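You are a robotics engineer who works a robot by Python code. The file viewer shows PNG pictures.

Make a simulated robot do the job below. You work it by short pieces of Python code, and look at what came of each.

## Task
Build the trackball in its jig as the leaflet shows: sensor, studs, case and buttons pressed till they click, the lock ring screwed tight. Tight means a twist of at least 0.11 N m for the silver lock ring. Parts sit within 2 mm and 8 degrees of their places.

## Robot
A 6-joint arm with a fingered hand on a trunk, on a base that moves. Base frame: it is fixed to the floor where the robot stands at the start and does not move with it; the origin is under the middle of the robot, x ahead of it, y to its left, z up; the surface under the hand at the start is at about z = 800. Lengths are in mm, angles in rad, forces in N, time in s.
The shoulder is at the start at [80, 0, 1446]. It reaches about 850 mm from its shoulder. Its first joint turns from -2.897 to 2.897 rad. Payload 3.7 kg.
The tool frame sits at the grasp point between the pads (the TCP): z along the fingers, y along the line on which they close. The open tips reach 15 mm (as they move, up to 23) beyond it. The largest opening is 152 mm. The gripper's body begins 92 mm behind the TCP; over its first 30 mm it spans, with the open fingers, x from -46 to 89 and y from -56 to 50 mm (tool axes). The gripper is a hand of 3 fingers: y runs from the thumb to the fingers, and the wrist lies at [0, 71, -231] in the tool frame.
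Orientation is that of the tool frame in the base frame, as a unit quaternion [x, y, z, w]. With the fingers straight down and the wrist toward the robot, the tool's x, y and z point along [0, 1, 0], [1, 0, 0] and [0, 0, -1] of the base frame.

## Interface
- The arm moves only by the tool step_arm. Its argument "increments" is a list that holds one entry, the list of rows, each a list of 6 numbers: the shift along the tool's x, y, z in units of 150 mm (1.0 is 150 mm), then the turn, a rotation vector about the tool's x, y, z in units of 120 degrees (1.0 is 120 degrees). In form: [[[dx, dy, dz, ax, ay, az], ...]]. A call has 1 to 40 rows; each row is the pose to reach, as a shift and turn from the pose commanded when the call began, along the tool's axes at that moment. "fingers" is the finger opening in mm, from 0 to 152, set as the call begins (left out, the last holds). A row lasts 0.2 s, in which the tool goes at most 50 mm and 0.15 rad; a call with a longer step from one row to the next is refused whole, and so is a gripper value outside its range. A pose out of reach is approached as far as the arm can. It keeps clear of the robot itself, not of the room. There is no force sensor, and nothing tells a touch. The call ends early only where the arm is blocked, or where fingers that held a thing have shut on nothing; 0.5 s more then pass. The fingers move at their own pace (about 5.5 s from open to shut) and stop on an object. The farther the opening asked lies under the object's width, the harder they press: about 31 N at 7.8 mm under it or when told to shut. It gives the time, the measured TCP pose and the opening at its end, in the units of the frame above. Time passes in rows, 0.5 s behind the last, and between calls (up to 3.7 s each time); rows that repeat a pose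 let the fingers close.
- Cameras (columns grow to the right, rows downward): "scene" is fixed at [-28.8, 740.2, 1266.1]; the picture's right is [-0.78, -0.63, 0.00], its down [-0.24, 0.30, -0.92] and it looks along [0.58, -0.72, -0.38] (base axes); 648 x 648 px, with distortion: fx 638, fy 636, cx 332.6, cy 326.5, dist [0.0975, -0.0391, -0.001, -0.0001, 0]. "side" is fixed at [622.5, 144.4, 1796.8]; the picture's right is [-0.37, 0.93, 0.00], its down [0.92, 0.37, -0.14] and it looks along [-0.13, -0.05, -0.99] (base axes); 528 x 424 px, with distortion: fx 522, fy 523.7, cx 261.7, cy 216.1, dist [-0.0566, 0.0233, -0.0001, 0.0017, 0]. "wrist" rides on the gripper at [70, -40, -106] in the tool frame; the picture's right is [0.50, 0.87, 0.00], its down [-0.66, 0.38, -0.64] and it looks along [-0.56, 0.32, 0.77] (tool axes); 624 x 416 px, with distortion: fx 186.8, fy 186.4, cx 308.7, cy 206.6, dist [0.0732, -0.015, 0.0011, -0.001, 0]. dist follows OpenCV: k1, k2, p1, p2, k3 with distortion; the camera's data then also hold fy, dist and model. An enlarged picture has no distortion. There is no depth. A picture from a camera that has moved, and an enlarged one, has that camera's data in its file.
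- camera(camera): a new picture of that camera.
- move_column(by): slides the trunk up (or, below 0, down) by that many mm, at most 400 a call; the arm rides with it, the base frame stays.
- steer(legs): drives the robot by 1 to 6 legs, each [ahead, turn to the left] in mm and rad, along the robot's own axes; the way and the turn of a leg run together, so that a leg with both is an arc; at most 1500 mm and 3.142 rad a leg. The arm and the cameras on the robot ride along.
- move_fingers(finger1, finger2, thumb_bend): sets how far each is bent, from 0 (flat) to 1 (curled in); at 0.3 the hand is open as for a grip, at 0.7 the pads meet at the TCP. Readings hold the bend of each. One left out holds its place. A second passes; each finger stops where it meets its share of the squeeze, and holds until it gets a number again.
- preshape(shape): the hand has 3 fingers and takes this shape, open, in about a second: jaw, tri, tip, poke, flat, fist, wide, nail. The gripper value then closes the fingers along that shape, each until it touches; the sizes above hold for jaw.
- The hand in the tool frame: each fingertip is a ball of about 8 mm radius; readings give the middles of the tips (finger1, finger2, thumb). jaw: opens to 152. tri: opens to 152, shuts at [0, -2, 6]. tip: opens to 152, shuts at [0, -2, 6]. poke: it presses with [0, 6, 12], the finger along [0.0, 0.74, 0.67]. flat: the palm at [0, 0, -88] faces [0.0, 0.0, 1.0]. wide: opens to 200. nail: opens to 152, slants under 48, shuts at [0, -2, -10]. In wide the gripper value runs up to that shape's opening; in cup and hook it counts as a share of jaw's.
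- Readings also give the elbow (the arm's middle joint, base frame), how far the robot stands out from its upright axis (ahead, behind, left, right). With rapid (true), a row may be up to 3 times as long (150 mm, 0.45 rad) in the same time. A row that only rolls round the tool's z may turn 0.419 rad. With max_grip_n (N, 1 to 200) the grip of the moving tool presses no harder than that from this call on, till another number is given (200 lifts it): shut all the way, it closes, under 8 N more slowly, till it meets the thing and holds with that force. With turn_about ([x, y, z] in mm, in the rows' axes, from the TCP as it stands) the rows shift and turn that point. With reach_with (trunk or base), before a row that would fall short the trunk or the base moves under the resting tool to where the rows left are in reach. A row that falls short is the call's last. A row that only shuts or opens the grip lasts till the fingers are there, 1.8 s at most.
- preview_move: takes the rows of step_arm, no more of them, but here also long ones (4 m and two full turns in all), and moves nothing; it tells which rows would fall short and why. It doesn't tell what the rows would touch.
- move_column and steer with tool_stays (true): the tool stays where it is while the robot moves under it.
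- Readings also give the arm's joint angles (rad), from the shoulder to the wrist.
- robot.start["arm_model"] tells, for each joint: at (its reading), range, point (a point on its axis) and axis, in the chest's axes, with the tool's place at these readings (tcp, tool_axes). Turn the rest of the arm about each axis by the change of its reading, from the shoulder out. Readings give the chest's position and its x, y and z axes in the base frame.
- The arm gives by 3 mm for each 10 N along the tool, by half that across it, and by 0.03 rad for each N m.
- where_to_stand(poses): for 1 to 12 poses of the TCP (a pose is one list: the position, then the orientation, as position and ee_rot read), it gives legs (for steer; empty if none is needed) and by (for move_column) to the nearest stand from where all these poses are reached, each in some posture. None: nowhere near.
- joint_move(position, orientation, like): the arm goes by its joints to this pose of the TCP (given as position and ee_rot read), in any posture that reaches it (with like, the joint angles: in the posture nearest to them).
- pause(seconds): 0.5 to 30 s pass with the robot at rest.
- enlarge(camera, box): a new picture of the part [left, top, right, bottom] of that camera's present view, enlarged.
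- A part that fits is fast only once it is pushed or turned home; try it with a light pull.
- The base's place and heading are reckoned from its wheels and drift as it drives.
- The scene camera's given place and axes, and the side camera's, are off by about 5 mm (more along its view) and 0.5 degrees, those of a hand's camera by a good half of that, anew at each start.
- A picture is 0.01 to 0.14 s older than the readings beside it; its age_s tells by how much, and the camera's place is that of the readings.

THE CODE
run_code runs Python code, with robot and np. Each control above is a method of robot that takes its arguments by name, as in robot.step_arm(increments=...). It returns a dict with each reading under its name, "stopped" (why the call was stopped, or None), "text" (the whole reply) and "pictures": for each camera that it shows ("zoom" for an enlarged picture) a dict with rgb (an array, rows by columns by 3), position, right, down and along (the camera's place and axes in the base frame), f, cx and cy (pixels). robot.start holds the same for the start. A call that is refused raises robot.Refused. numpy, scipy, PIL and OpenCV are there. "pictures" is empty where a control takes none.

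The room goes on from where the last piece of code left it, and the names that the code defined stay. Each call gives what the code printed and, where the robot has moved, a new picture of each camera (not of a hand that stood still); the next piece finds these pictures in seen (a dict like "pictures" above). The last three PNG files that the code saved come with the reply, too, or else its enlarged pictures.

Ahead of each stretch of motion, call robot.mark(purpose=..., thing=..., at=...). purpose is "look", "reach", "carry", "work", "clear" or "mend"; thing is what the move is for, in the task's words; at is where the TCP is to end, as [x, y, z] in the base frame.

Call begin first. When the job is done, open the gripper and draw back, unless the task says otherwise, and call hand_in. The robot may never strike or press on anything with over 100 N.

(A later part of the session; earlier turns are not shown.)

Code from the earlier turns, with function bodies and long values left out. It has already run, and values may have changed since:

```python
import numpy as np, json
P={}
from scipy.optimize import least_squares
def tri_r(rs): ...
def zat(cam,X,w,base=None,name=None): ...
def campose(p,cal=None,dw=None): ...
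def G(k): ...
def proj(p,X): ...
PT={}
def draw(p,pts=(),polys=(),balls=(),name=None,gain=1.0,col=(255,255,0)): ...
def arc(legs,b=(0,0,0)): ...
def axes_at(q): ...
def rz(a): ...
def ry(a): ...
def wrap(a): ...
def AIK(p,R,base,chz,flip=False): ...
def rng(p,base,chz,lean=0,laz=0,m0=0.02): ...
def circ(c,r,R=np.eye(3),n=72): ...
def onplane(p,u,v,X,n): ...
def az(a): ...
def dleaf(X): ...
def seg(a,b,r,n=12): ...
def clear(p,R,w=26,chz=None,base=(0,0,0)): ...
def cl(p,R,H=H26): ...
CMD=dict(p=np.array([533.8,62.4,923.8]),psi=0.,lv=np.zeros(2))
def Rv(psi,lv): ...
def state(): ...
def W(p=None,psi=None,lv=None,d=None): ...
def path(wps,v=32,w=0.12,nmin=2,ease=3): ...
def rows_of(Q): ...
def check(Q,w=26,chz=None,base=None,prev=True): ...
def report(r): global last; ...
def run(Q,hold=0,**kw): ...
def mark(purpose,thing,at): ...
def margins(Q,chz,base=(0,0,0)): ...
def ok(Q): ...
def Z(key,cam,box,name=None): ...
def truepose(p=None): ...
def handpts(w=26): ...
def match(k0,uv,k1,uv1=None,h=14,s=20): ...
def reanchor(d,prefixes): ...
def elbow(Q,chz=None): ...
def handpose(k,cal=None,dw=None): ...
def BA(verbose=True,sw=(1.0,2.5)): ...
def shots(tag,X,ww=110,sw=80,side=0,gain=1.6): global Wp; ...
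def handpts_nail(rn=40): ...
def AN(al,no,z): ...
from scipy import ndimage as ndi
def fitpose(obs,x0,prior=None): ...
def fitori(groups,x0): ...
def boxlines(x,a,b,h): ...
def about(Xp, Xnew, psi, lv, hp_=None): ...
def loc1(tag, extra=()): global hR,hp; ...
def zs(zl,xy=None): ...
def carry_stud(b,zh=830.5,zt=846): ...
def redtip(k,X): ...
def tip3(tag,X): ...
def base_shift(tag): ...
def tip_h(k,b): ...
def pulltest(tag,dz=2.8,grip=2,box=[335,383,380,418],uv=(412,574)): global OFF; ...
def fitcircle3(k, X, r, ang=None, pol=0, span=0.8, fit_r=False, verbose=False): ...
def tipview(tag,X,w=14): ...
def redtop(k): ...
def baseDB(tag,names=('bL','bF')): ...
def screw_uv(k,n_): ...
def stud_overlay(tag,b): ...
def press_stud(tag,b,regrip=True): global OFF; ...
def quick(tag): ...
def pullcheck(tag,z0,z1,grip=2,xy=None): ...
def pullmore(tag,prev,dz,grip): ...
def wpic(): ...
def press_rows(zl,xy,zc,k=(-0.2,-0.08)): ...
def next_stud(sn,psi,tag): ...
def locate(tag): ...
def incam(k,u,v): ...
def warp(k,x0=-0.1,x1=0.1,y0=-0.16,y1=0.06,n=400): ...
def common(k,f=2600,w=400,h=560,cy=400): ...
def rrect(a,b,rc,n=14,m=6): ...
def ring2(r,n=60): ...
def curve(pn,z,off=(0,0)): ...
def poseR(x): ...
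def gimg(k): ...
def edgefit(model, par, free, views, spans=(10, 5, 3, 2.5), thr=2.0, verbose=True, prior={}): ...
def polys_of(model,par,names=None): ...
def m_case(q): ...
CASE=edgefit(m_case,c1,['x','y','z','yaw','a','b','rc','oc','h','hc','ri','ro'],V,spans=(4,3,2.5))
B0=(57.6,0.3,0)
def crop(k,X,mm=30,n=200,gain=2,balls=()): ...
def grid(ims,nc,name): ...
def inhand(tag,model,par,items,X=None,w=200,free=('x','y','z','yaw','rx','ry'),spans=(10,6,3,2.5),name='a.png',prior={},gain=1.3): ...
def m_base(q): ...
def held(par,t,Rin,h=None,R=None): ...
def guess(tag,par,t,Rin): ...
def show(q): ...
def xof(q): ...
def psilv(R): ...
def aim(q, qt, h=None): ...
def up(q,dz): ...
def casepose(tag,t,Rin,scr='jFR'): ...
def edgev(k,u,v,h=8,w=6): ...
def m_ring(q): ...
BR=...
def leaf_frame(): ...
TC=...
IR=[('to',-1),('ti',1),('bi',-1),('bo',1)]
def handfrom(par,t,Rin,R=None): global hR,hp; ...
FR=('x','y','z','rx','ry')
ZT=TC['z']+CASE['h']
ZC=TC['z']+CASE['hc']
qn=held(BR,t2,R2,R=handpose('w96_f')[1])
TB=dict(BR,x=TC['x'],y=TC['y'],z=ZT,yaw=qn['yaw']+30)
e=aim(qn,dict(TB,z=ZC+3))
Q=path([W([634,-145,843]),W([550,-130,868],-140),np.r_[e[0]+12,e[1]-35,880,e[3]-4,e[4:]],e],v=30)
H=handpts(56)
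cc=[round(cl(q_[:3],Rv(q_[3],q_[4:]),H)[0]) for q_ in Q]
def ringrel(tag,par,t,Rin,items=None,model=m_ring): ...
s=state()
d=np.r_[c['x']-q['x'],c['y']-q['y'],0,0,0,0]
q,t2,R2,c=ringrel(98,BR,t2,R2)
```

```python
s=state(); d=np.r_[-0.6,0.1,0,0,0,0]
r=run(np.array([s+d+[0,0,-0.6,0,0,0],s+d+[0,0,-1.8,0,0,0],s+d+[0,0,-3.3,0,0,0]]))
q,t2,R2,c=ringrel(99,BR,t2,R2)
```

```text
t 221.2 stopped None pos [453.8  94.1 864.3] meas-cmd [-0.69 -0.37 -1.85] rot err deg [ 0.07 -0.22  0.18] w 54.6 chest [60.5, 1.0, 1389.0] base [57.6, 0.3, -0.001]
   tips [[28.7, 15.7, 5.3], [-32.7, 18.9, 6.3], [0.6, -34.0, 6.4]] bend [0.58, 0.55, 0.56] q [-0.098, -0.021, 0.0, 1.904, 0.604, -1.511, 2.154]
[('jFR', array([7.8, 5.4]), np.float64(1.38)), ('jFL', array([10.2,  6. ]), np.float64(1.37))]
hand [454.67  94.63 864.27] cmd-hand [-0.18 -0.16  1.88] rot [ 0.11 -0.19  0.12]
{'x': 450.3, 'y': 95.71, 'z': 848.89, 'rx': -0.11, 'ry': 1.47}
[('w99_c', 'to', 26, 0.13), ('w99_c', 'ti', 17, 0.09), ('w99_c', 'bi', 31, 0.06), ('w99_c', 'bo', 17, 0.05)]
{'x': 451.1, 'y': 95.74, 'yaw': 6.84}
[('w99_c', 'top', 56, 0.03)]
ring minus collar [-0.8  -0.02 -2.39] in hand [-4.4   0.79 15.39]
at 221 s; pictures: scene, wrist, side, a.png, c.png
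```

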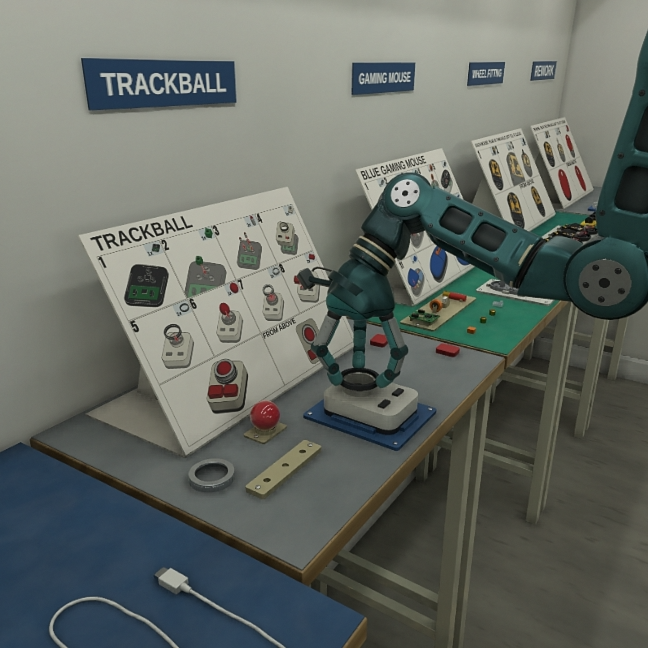

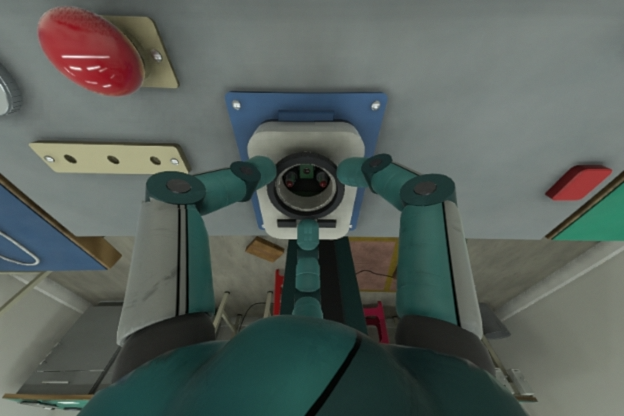

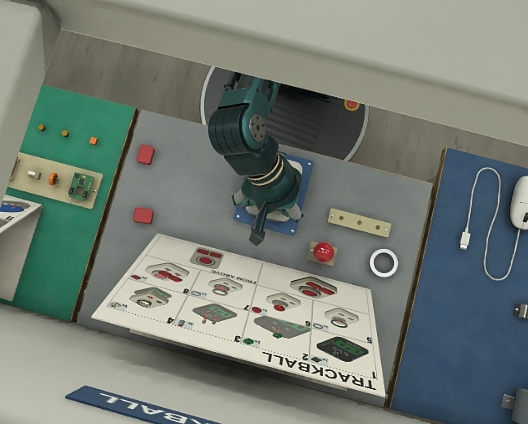

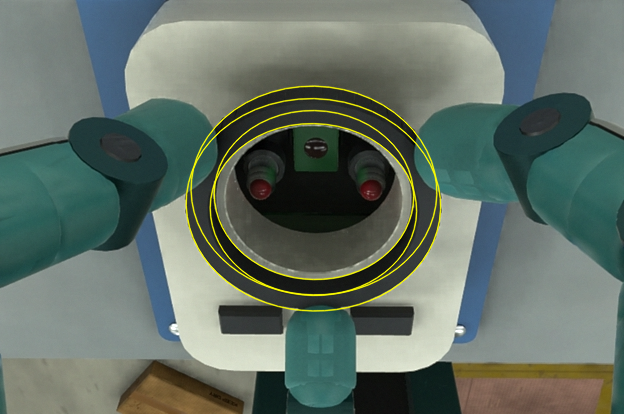

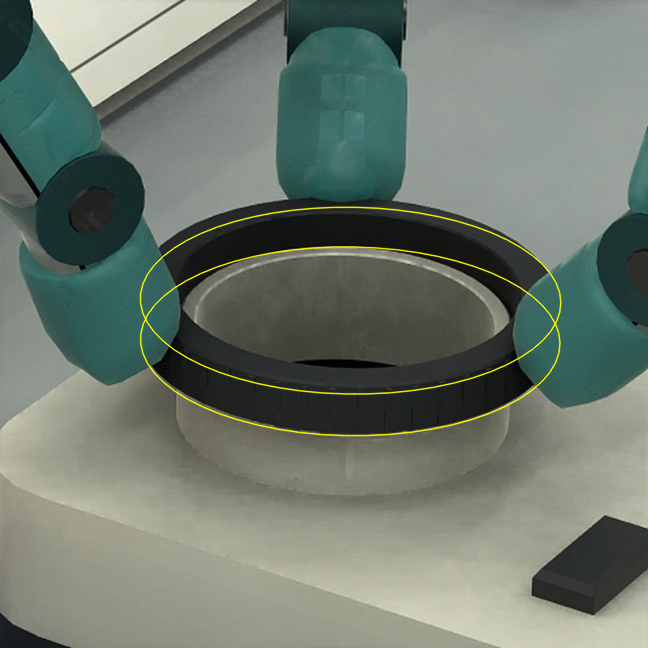

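```python
s=state(); d=np.r_[0.25,0,0,0,0,0]
r=run(np.array([s+d+[0,0,-z,0,0,0] for z in (2,5,8,11,12.8)]))
P['w100_f']=wpic(); loc1(100)
P['sc100_c']=zat('scene',[451,96,848],64); draw('sc100_c',name='c.png',gain=1.6,polys=polys_of(m_ring,TB,['to','bo']))
P['w100_ball']=zat('wrist',PT['ball'],180,P['w100_f']); P['sc100_ball']=zat('scene',PT['ball'],56); P['si100_ball']=zat('side',PT['ball'],50)
for k,n_ in (('w100_ball','a.png'),('sc100_ball','b.png')): draw(k,balls=[(PT['ball'],20)],name=n_)
```

```text
t 222.5 stopped None pos [455.4  94.1 850.7] meas-cmd [ 0.66 -0.37 -2.65] rot err deg [ 0.07 -0.22  0.18] w 54.6 chest [60.4, 1.0, 1389.0] base [57.6, 0.3, -0.001]
   tips [[28.7, 15.7, 5.3], [-32.7, 18.9, 6.3], [0.6, -34.0, 6.4]] bend [0.58, 0.55, 0.56] q [-0.098, -0.026, 0.0, 1.861, 0.607, -1.473, 2.126]
[('jFR', array([3.6, 2.7]), np.float64(1.39)), ('jFL', array([-0.3,  2.7]), np.float64(1.38))]
hand [455.02  94.71 851.86] cmd-hand [-0.28 -0.24  1.49] rot [ 0.16 -0.15  0.11]
at 223 s; pictures: scene, wrist, side, c.png, a.png, b.png
```

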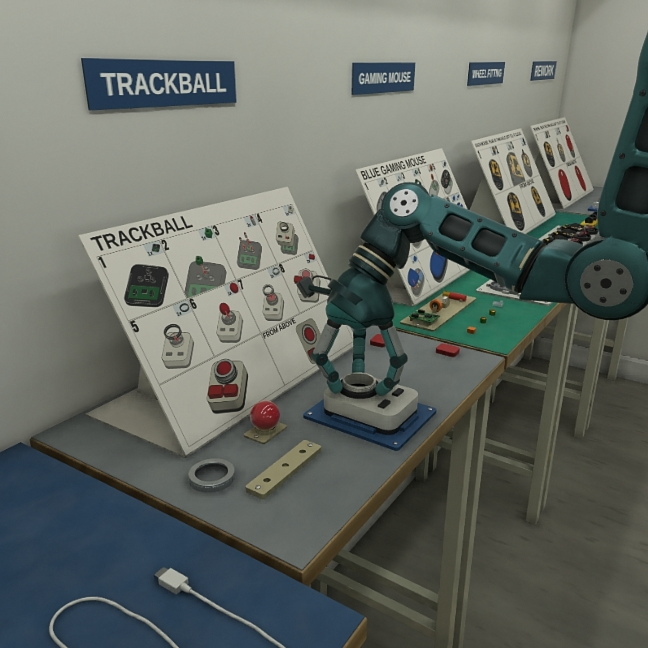

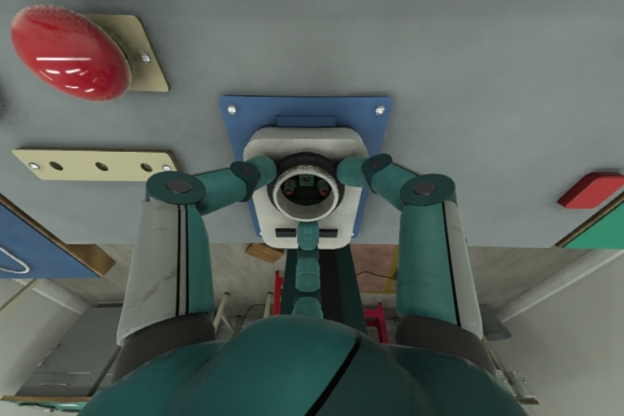

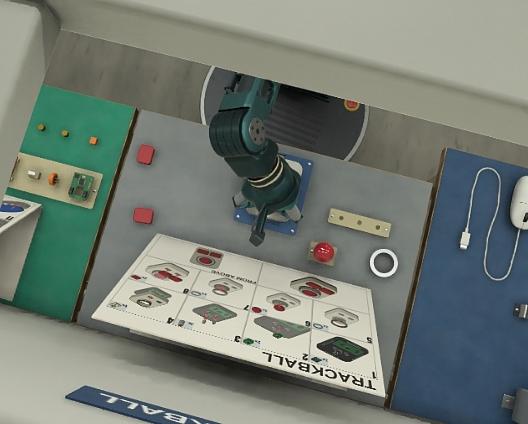

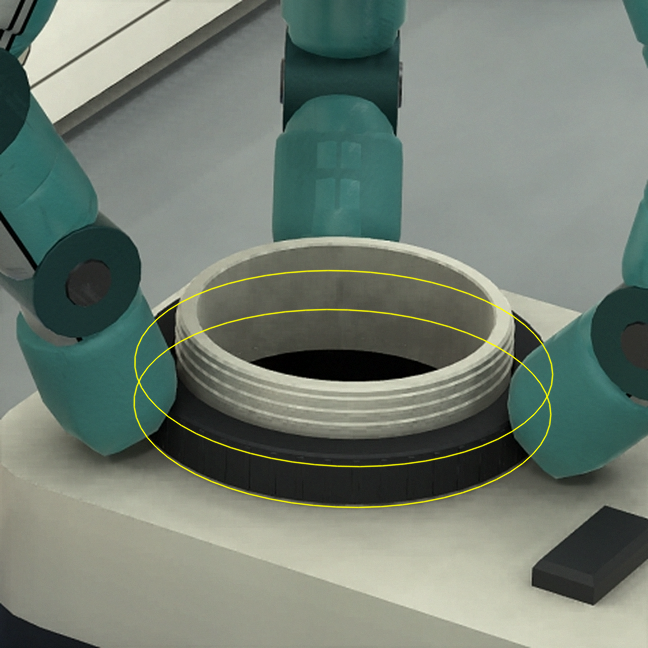

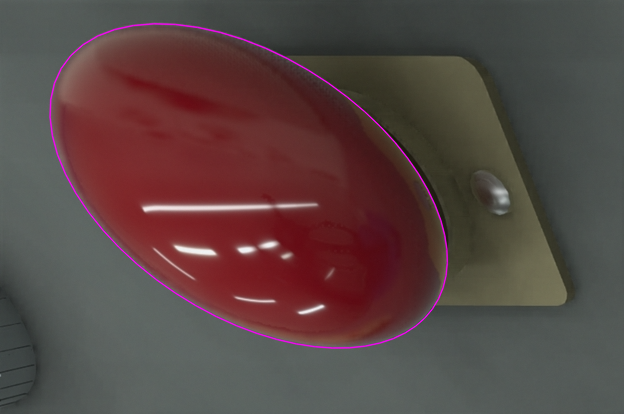

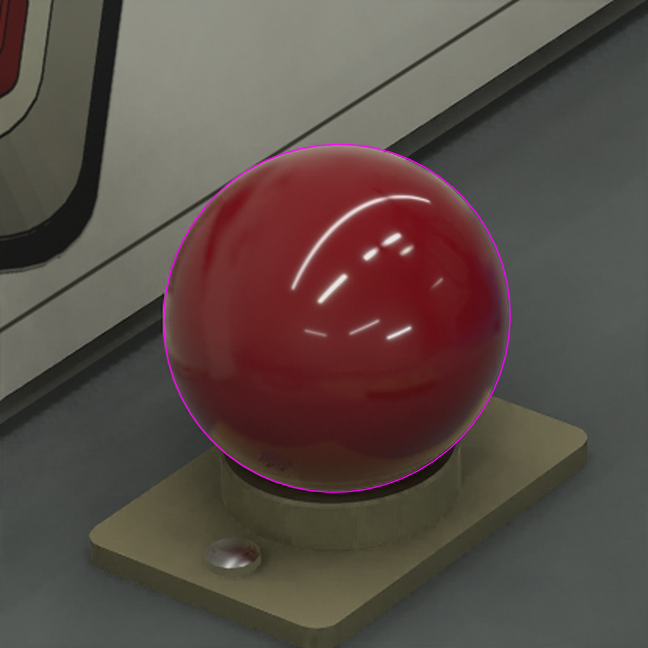

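```python
XB=np.r_[PT['ball'][:2],844.6]; H=handpts(62)
for ps in (-130,-120,-113,-100,-90,-80,-70,-60):
    print(ps,cl(XB,Rv(ps,[0,0]),H),[round(AIK(XB+[0,0,dz],Rv(ps,[0,0]),B0,1389)[1],2) for dz in (0,55)],[round(AIK([451,96,z],Rv(ps,[0,0]),B0,1389)[1],2) for z in (865,900)])
```

```text
-130 (np.float64(17.256302188674912), array([ -0., -39.,   6.])) [np.float64(0.3), np.float64(0.24)] [np.float64(0.55), np.float64(0.5)]
-120 (np.float64(21.6440447386476), array([ -0., -39.,   6.])) [np.float64(0.51), np.float64(0.43)] [np.float64(0.56), np.float64(0.45)]
-113 (np.float64(22.274374981815804), array([  78.,  -45., -120.])) [np.float64(0.64), np.float64(0.55)] [np.float64(0.49), np.float64(0.38)]
-100 (np.float64(18.713457329170556), array([34., 19.,  6.])) [np.float64(0.67), np.float64(0.5)] [np.float64(0.36), np.float64(0.26)]
-90 (np.float64(14.555207018946163), array([ 44.,  25., -13.])) [np.float64(0.58), np.float64(0.42)] [np.float64(0.25), np.float64(0.16)]
-80 (np.float64(10.55351829682634), array([ 44.,  25., -13.])) [np.float64(0.48), np.float64(0.33)] [np.float64(0.15), np.float64(0.05)]
-70 (np.float64(7.735547407174007), array([ 44.,  25., -13.])) [np.float64(0.39), np.float64(0.23)] [np.float64(0.05), np.float64(-0.04)]
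-60 (np.float64(6.1869169695090775), array([ 44.,  25., -13.])) [np.float64(0.3), np.float64(0.14)] [np.float64(-0.05), np.float64(-0.14)]
at 223 s; pictures: none, as the robot has not moved
```

```python
OFF=np.array([-0.2,-0.2,1.8]); mark('clear','black ring',[455,100,875])
s=state(); Q0=np.array([s+[0,0,z,0,0,0] for z in (0,0.8,4,12)])
CMDs=dict(CMD); CMD['p']=Q0[-1,:3].copy()
Q1=path([W([458,104,879],lv=[0,0]),W([505,212,878],lv=[0,0]),W(XB+[0,0,22]+OFF,lv=[0,0])],v=26,ease=2); CMD.update(CMDs)
Q=np.vstack([Q0,Q1]); assert ok(Q); print(Q[:,:3].round())
mark('reach','ball',XB); r=run(Q,fingers=62)
r=run(zs([861,853,847,844.6],XB),fingers=44)
def ballfit(k,X,r=19.9,ang=None,span=6):
    p=G(k); o,_=campose(p); rgb=p['rgb'].astype(float); g=ndi.gaussian_filter((rgb[...,0]-rgb[...,1])/(rgb.sum(2)+30),1.0); teal=(rgb[...,1]-rgb[...,0])>18
    def sil(X):
        d=X-o; D=np.linalg.norm(d); d=d/D; a=np.cross(d,[0,0,1.]); a/=np.linalg.norm(a); b=np.cross(d,a); t=np.linspace(0,2*np.pi,90,endpoint=False)[:,None]
        return proj(p,X-d*r*r/D+r*np.sqrt(1-r*r/D/D)*(np.cos(t)*a+np.sin(t)*b))
    X=np.array(X,float)
    for sp in (span*2,span,3):
        uv=sil(X); nn=uv-uv.mean(0); nn/=np.linalg.norm(nn,axis=1)[:,None]; t=np.linspace(-sp,sp,8*sp+1); S=uv[:,None]+t[None,:,None]*nn[:,None]
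        I=ndi.map_coordinates(g,[S[...,1],S[...,0]],order=1); T=ndi.map_coordinates(teal.astype(float),[S[...,1],S[...,0]],order=0).max(1)>0
        d=-np.gradient(I,axis=1); e=uv+t[d.argmax(1)][:,None]*nn; m=~T
        X=least_squares(lambda x:((sil(x)-e)*nn).sum(1)[m],X,loss='cauchy',f_scale=0.7).x
    return X
def ballinhand(tag,X):
    P[f'w{tag}_f']=P.get(f'w{tag}_f') or wpic(); P[f'w{tag}_c']=zat('wrist',X,150,P[f'w{tag}_f']); B=ballfit(f'w{tag}_c',X); h,R=handpose(f'w{tag}_f'); draw(f'w{tag}_c',balls=[(B,19.9)],name='a.png',gain=1.4); t=R.T@(B-h); print('ball',B,'in hand',t); return B,t
B,tb=ballinhand(101,PT['ball']); hp=PT['ball']-handpose('w101_f')[1]@tb; print('hand',hp,CMD['p']-hp)
P['sc101_c']=zat('scene',PT['ball']+[0,0,8],80); draw('sc101_c',name='b.png',gain=1.4);
```

```text
[[455.  94. 853.]
 [455.  94. 854.]
 [455.  94. 857.]
 [455.  94. 865.]
 [456.  99. 877.]
 [466. 122. 879.]
 [476. 146. 879.]
 [486. 169. 879.]
 [496. 192. 878.]
 [507. 216. 877.]
 [510. 224. 868.]]
t 226.0 stopped None pos [509.2 223.1 866.3] meas-cmd [-1.12 -0.55 -2.1 ] rot err deg [ 0.25  0.07 -0.07] w 62.6 chest [60.2, 0.9, 1389.0] base [57.6, 0.3, -0.001]
   tips [[34.2, 20.1, 6.4], [-33.4, 19.7, 5.7], [0.1, -38.8, 6.3]] bend [0.54, 0.54, 0.54] q [-0.431, 0.237, 0.0, 1.585, 0.469, -1.295, 2.402]
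t 227.2 stopped None pos [508.5 223.4 844.9] meas-cmd [-1.82 -0.25 -1.5 ] rot err deg [ 0.25  0.07 -0.07] w 43.3 chest [60.4, 1.0, 1389.0] base [57.6, 0.3, -0.001]
   tips [[24.2, 14.4, 4.7], [-21.8, 12.8, 5.5], [-1.0, -27.8, 5.1]] bend [0.6, 0.61, 0.59] q [-0.431, 0.232, 0.0, 1.508, 0.482, -1.223, 2.363]
ball [506.9  222.8  822.37] in hand [-3.23  1.46 23.22]
hand [514.09 223.81 850.46] [-3.78 -0.17 -4.06]
at 227 s; pictures: scene, wrist, side, a.png, b.png
```

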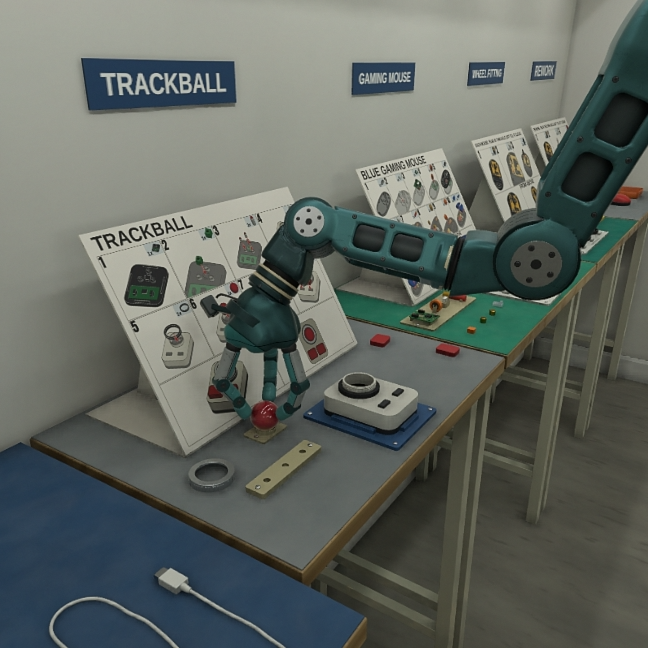

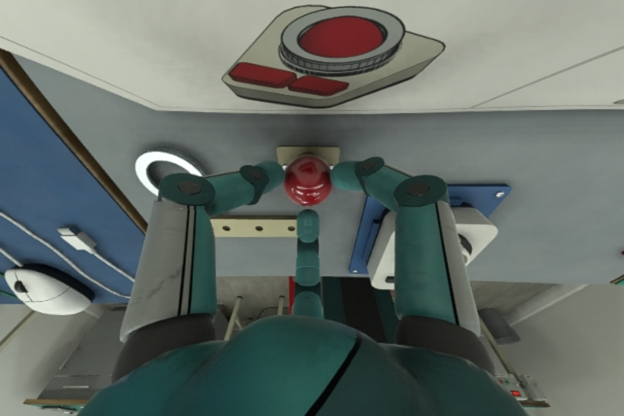

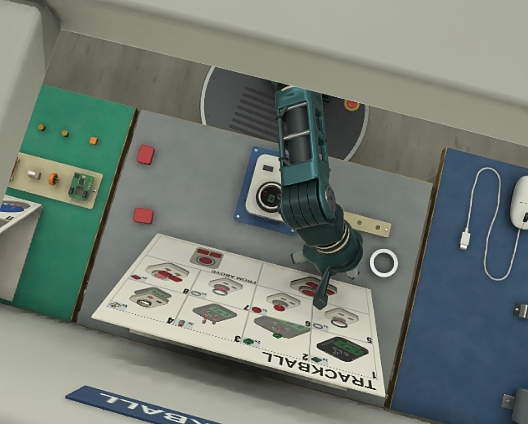

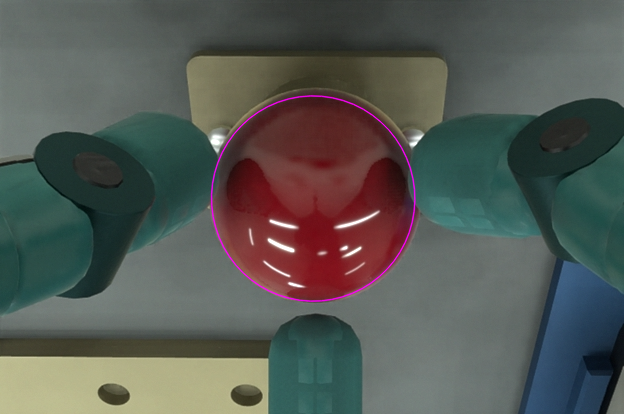

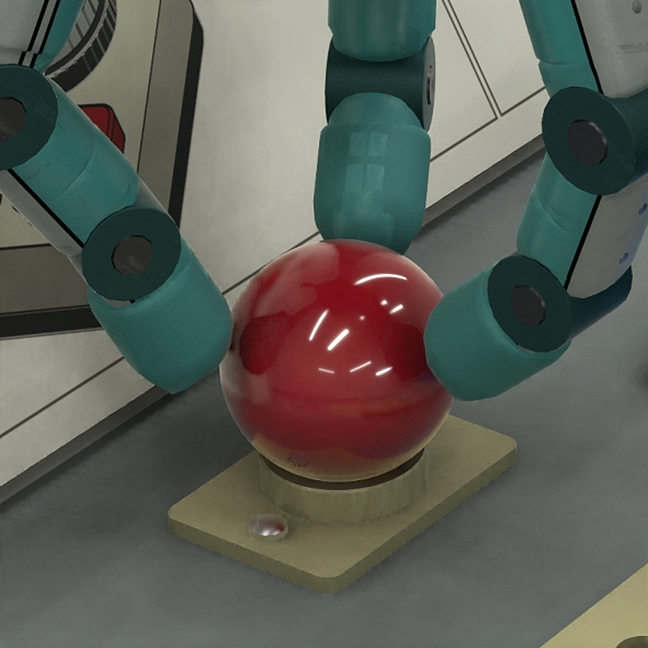

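```python
r=run(zs([844.4]*5),fingers=0,max_grip_n=6)
P['sc102_c']=zat('scene',PT['ball']+[0,0,8],80); Z('w102_s','wrist',[248,140,368,220])
mark('carry','ball',[451,96,868])
r=run(zs([846,849,852]))
P['sc103_c']=zat('scene',PT['ball']+[0,0,8],80); Z('w103_s','wrist',[248,140,368,220])
grid([draw(k,gain=1.4) for k in ('sc102_c','sc103_c')],2,'a.png'); grid([draw(k,gain=1.4) for k in ('w102_s','w103_s')],2,'b.png')
P['sc103_r']=zat('scene',[451,96,845],64); draw('sc103_r',name='c.png',gain=1.6,polys=polys_of(m_ring,TB,['to']));
```

```text
t 228.9 stopped None pos [508.7 223.6 845.2] meas-cmd [-1.62 -0.05 -1.  ] rot err deg [ 0.36  0.04 -0.07] w 29.6 chest [60.5, 1.2, 1389.0] base [57.6, 0.3, -0.001]
   tips [[20.2, 12.0, 5.8], [-18.4, 11.8, 5.6], [-0.5, -23.2, 6.0]] bend [0.62, 0.63, 0.62] q [-0.431, 0.232, 0.0, 1.51, 0.482, -1.223, 2.363]
t 230.0 stopped None pos [509.8 223.1 852. ] meas-cmd [-0.52 -0.55 -1.8 ] rot err deg [ 0.22 -0.05 -0.07] w 26.7 chest [60.4, 1.0, 1389.0] base [57.6, 0.3, -0.001]
   tips [[15.9, 8.7, 5.1], [-14.9, 8.9, 4.0], [0.1, -19.6, 5.6]] bend [0.65, 0.66, 0.63] q [-0.429, 0.232, 0.0, 1.536, 0.478, -1.248, 2.374]
at 230 s; pictures: scene, wrist, side, a.png, b.png, c.png
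```

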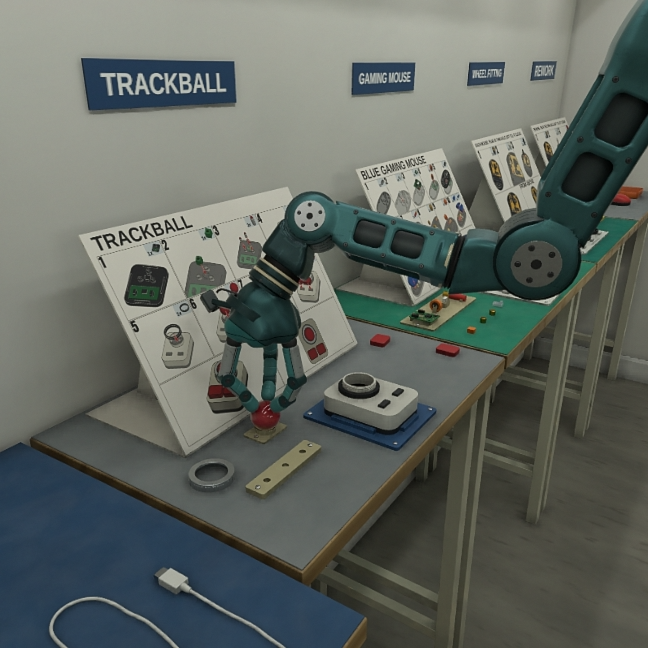

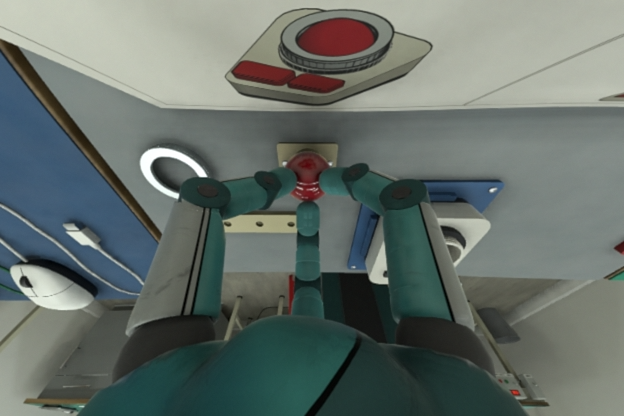

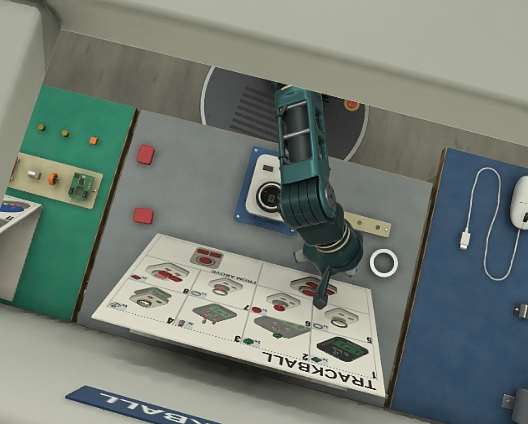

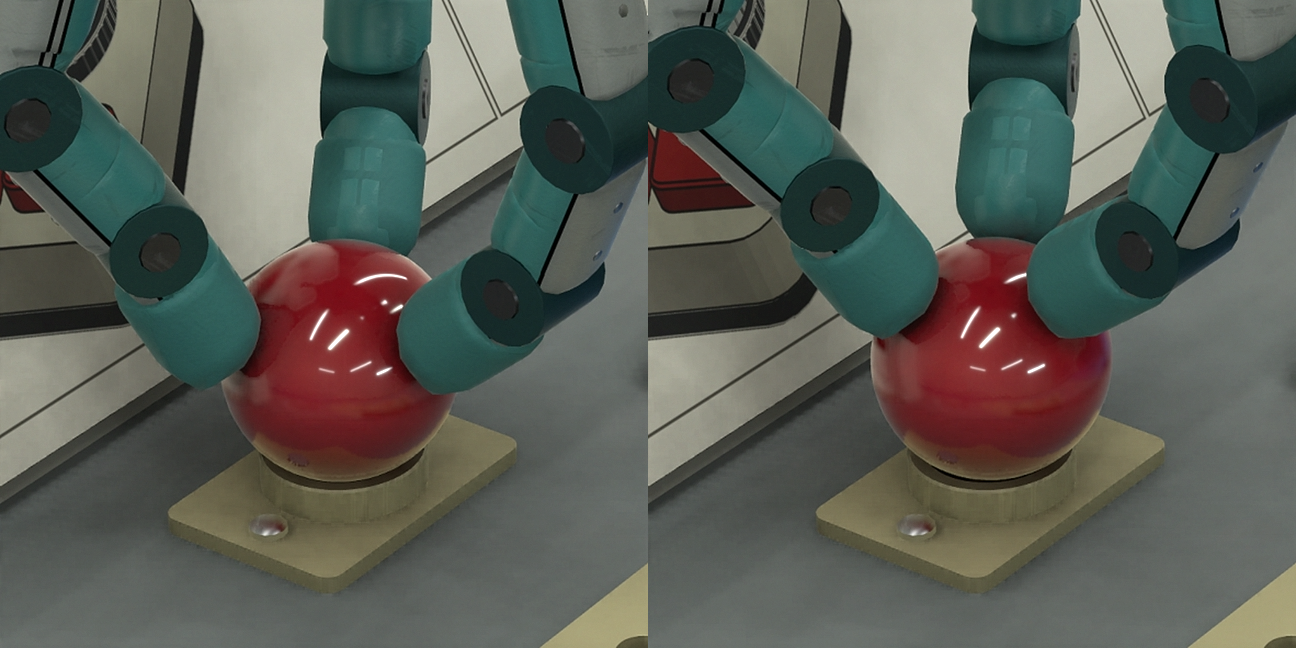

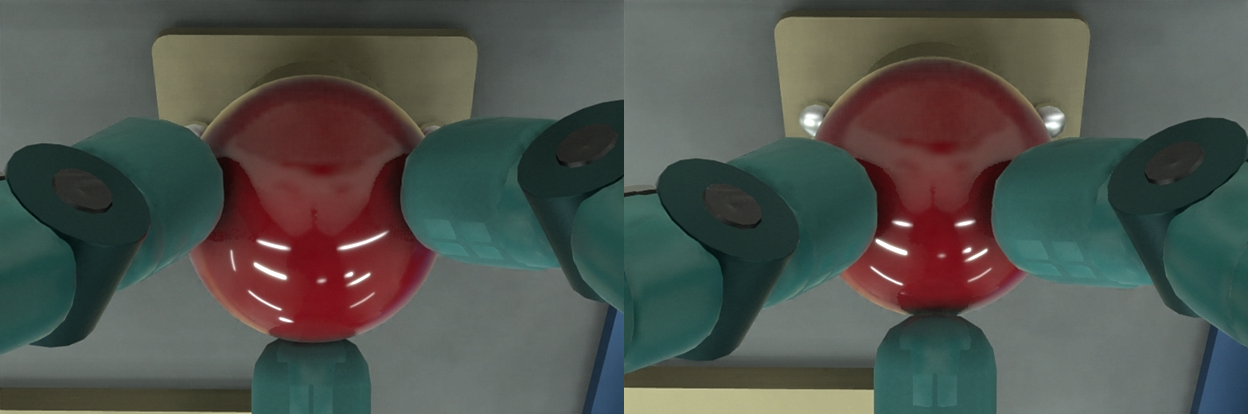

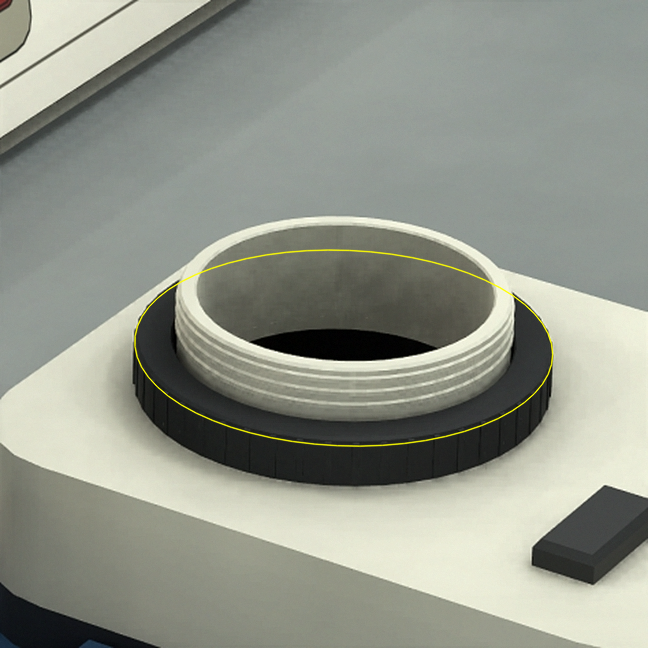

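```python
mark('mend','ball',[510.5,223.8,837.5])
OFF=np.array([0.3,-0.1,1.6])
r=run(zs([852,851.5,849,845,840.5,837.6],PT['ball']),fingers=46)
r=run(zs([837.4]*4),fingers=0,max_grip_n=5)
P['sc104_c']=zat('scene',PT['ball']+[0,0,8],80); Z('w104_s','wrist',[248,145,368,225])
mark('carry','ball',[451,96,868])
r=run(zs([839,842,846]))
P['sc105_c']=zat('scene',PT['ball']+[0,0,8],80); Z('w105_s','wrist',[248,145,368,225])
grid([draw(k,gain=1.4) for k in ('sc104_c','sc105_c')],2,'a.png'); grid([draw(k,gain=1.4) for k in ('w104_s','w105_s')],2,'b.png')
```

```text
t 232.7 stopped None pos [509.6 223.9 836.9] meas-cmd [-1.22  0.15 -2.3 ] rot err deg [0.27 0.18 0.18] w 45.8 chest [60.4, 1.0, 1389.0] base [57.6, 0.3, -0.001]
   tips [[26.0, 15.5, 5.9], [-25.6, 14.8, 6.3], [0.1, -30.9, 5.3]] bend [0.58, 0.58, 0.58] q [-0.431, 0.234, 0.0, 1.48, 0.487, -1.201, 2.347]
t 234.2 stopped None pos [509.4 223.9 836.5] meas-cmd [-1.42  0.15 -2.5 ] rot err deg [0.27 0.18 0.18] w 36.4 chest [60.4, 1.0, 1389.0] base [57.6, 0.3, -0.001]
   tips [[22.1, 12.9, 5.9], [-22.5, 13.5, 5.1], [-0.1, -26.3, 6.0]] bend [0.61, 0.61, 0.6] q [-0.431, 0.234, 0.0, 1.48, 0.487, -1.199, 2.347]
t 235.2 stopped None pos [509.6 222.7 846.2] meas-cmd [-1.22 -1.05 -1.4 ] rot err deg [ 0.25  0.07 -0.07] w 36.4 chest [60.4, 1.0, 1389.0] base [57.6, 0.3, -0.001]
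   tips [[22.1, 12.9, 5.9], [-22.5, 13.5, 5.1], [-0.1, -26.3, 6.0]] bend [0.61, 0.61, 0.6] q [-0.429, 0.232, 0.0, 1.515, 0.48, -1.229, 2.365]
at 235 s; pictures: scene, wrist, side, a.png, b.png
```

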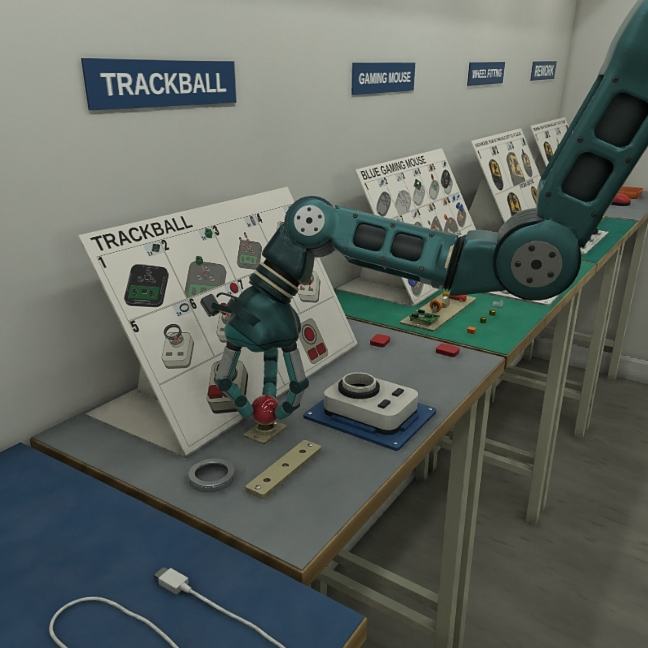

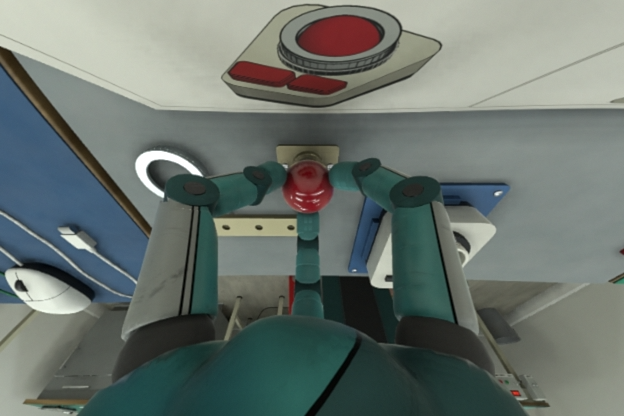

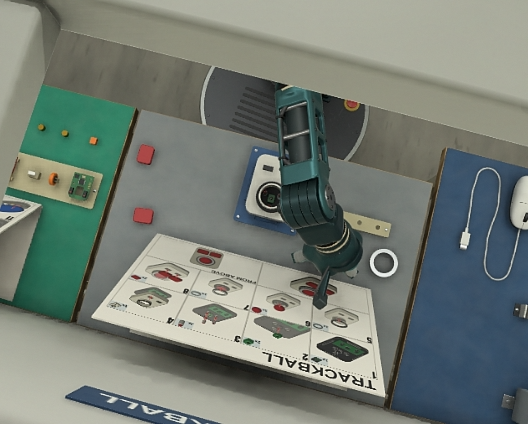

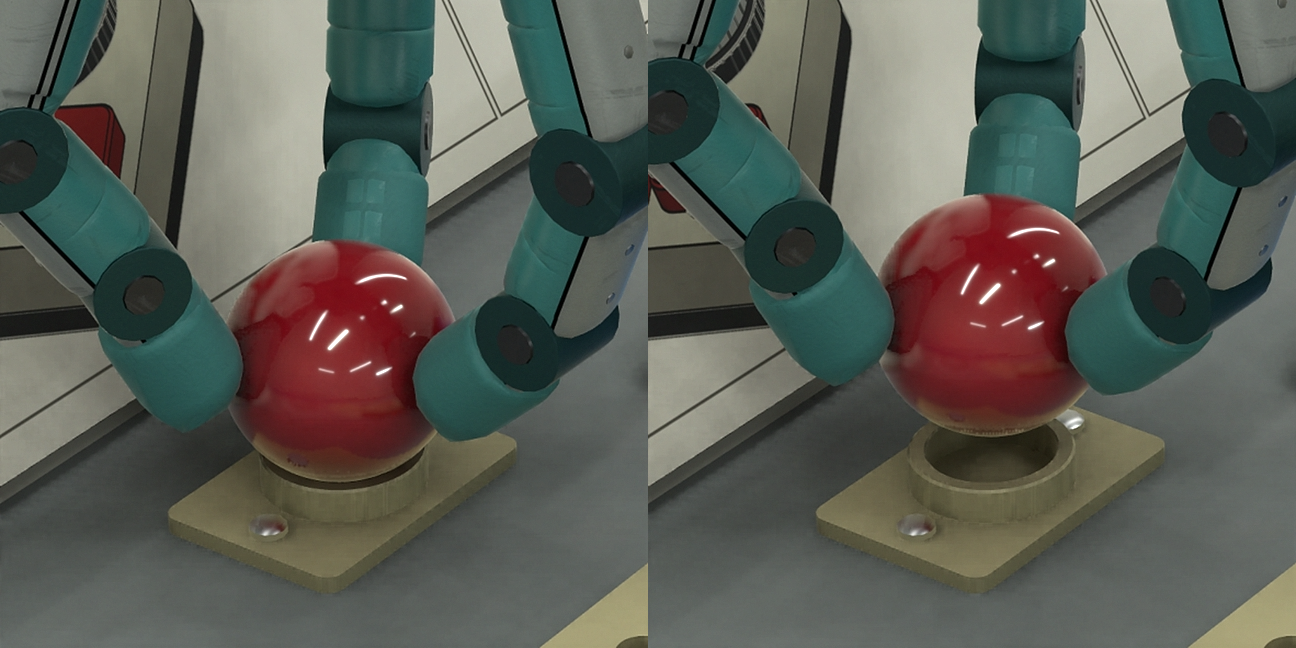

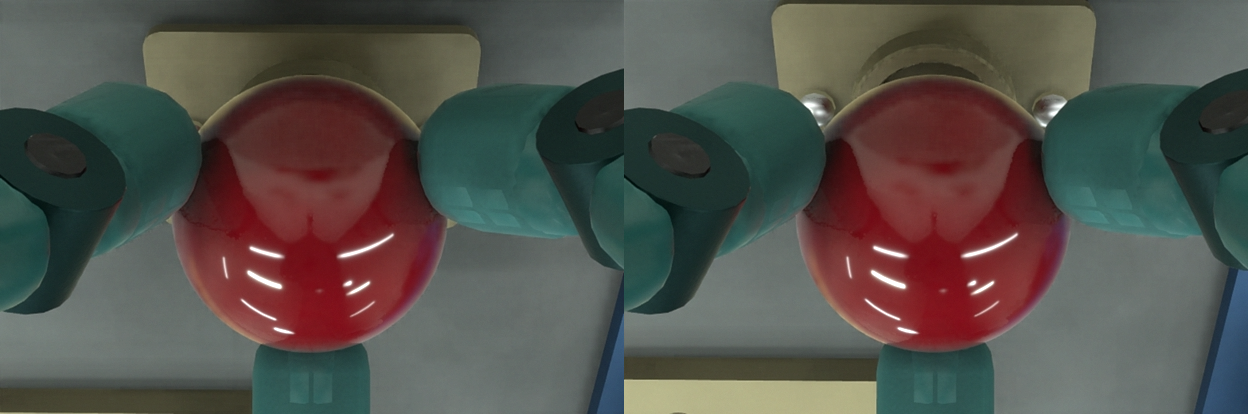

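```python
OFF=np.array([-0.1,-0.2,1.9]); XC=np.array([451.15,95.73])
Q=path([W([505,212,880]),W([458,110,897]),W(np.r_[XC,882]+OFF)],v=22); assert ok(Q); print(Q[:,:3].round())
mark('carry','ball',[*XC,866]); r=run(Q)
P['w106_f']=wpic(); loc1(106); Z('w106_s','wrist',[248,145,368,225]); P['sc106_c']=zat('scene',[451,96,862],70)
# ball centre from the wrist ray and the scene picture
Bs=ballfit('sc106_c',hp-[0,0,10.3],r=19.3); Bw=ballfit('w106_s',hp-[0,0,10.3],r=19.3)
rr=[(campose(P[k])[0],(b-campose(P[k])[0])/np.linalg.norm(b-campose(P[k])[0])) for k,b in (('sc106_c',Bs),('w106_s',Bw))]; B,res=tri_r(rr); print(B,res,B-hp)
draw('sc106_c',balls=[(B,19.9)],name='a.png',gain=1.4); grid([draw('w105_s',gain=1.4),draw('w106_s',gain=1.4,balls=[(B,19.9)])],2,'b.png')
```

```text
[[511. 223. 855.]
 [509. 220. 868.]
 [502. 206. 883.]
 [494. 187. 888.]
 [485. 168. 891.]
 [476. 149. 894.]
 [467. 129. 896.]
 [458. 110. 897.]
 [453.  99. 890.]
 [451.  96. 884.]]
t 237.7 stopped None pos [449.   93.8 881.4] meas-cmd [-2.05 -1.73 -2.5 ] rot err deg [-0.05 -0.22  0.07] w 36.9 chest [60.6, 1.0, 1389.0] base [57.6, 0.3, -0.001]
   tips [[22.1, 12.9, 5.9], [-22.5, 13.5, 5.1], [-0.1, -26.3, 6.0]] bend [0.61, 0.61, 0.6] q [-0.105, -0.026, 0.0, 1.979, 0.597, -1.562, 2.194]
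[('jFR', array([13.3, -1.8]), np.float64(1.42)), ('jFL', array([ 9.5, -2.7]), np.float64(1.4))]
hand [450.27  95.06 882.18] cmd-hand [0.78 0.47 1.72] rot [ 0.12 -0.37  0.07]
[450.47  94.98 872.11] [0.14 0.14] [  0.2   -0.07 -10.07]
at 238 s; pictures: scene, wrist, side, a.png, b.png
```

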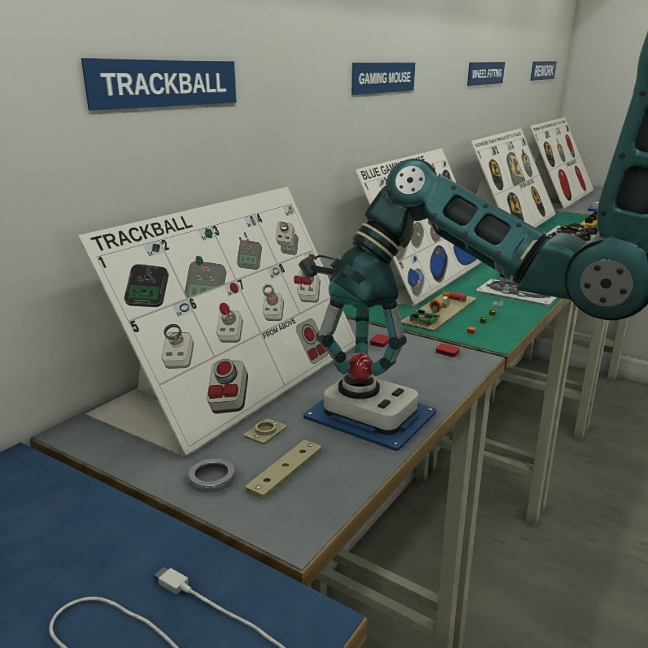

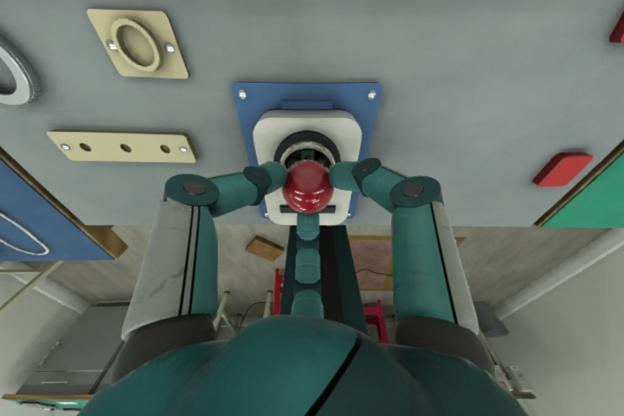

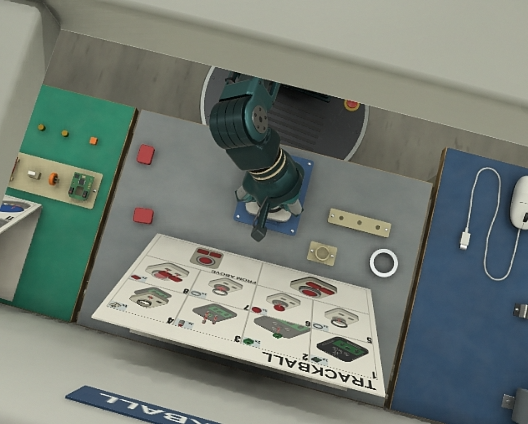

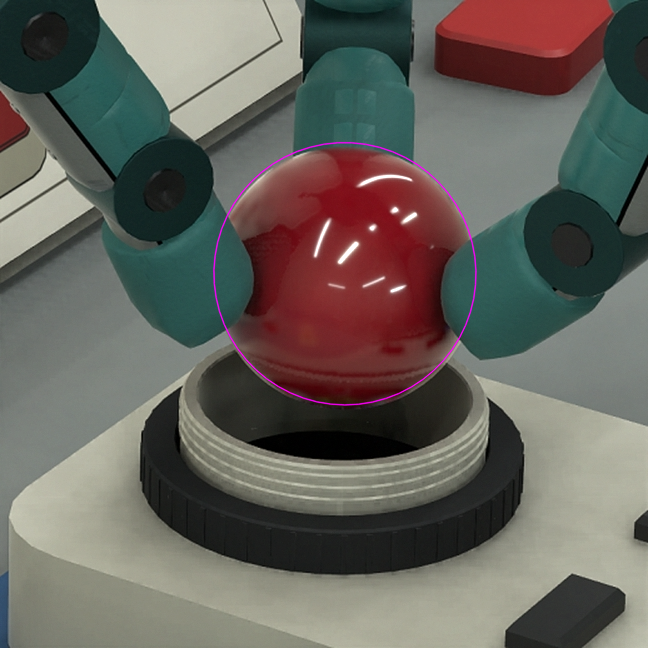

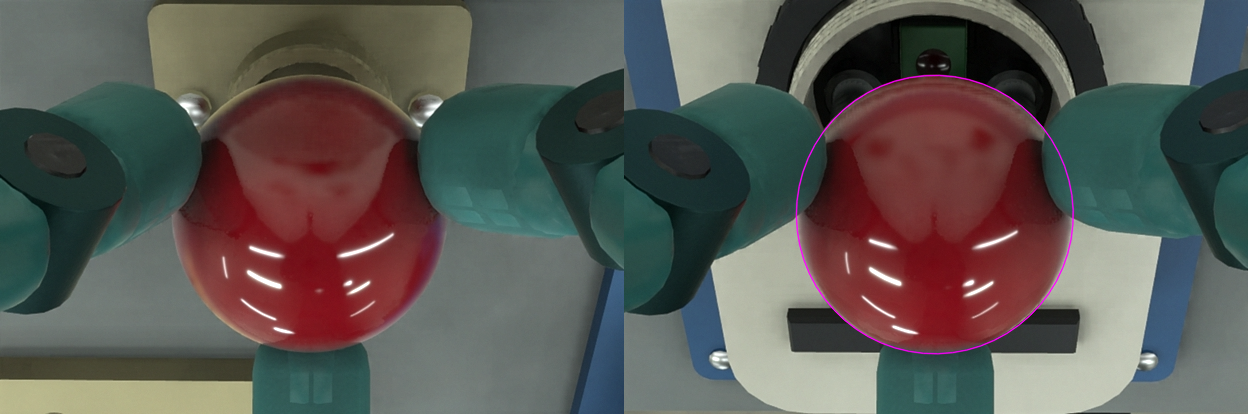

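```python
s=state(); d=np.r_[0.55,0.7,0,0,0,0]
r=run(np.array([s+d+[0,0,-z,0,0,0] for z in (3,8,13,16,17.8)]))
P['w107_f']=wpic(); loc1(107); Z('w107_s','wrist',[248,145,368,225]); P['sc107_c']=zat('scene',[451,96,858],70)
draw('sc107_c',balls=[(hp+[0.2,-0.07,-10.07],19.9)],name='a.png',gain=1.4)
P['sc107_ring']=zat('scene',[485,338,806],60); P['si107_ring']=zat('side',[485,338,806],50); draw('sc107_ring',name='b.png',gain=1.4); draw('si107_ring',name='c.png');
```

```text
t 239.2 stopped None pos [450.2  95.2 863. ] meas-cmd [-1.4  -1.03 -3.1 ] rot err deg [-0.05 -0.22  0.07] w 37.5 chest [60.3, 0.9, 1389.0] base [57.6, 0.3, -0.001]
   tips [[21.8, 12.2, 5.5], [-22.5, 13.5, 5.1], [-0.1, -26.3, 6.0]] bend [0.61, 0.61, 0.6] q [-0.11, -0.033, 0.0, 1.92, 0.595, -1.504, 2.161]
[('jFR', array([-1. ,  4.7]), np.float64(1.37)), ('jFL', array([-1.2,  3.6]), np.float64(1.37))]
hand [450.94  96.37 864.36] cmd-hand [ 0.66 -0.14  1.74] rot [ 0.07 -0.3   0.08]
at 239 s; pictures: scene, wrist, side, a.png, b.png, c.png
```

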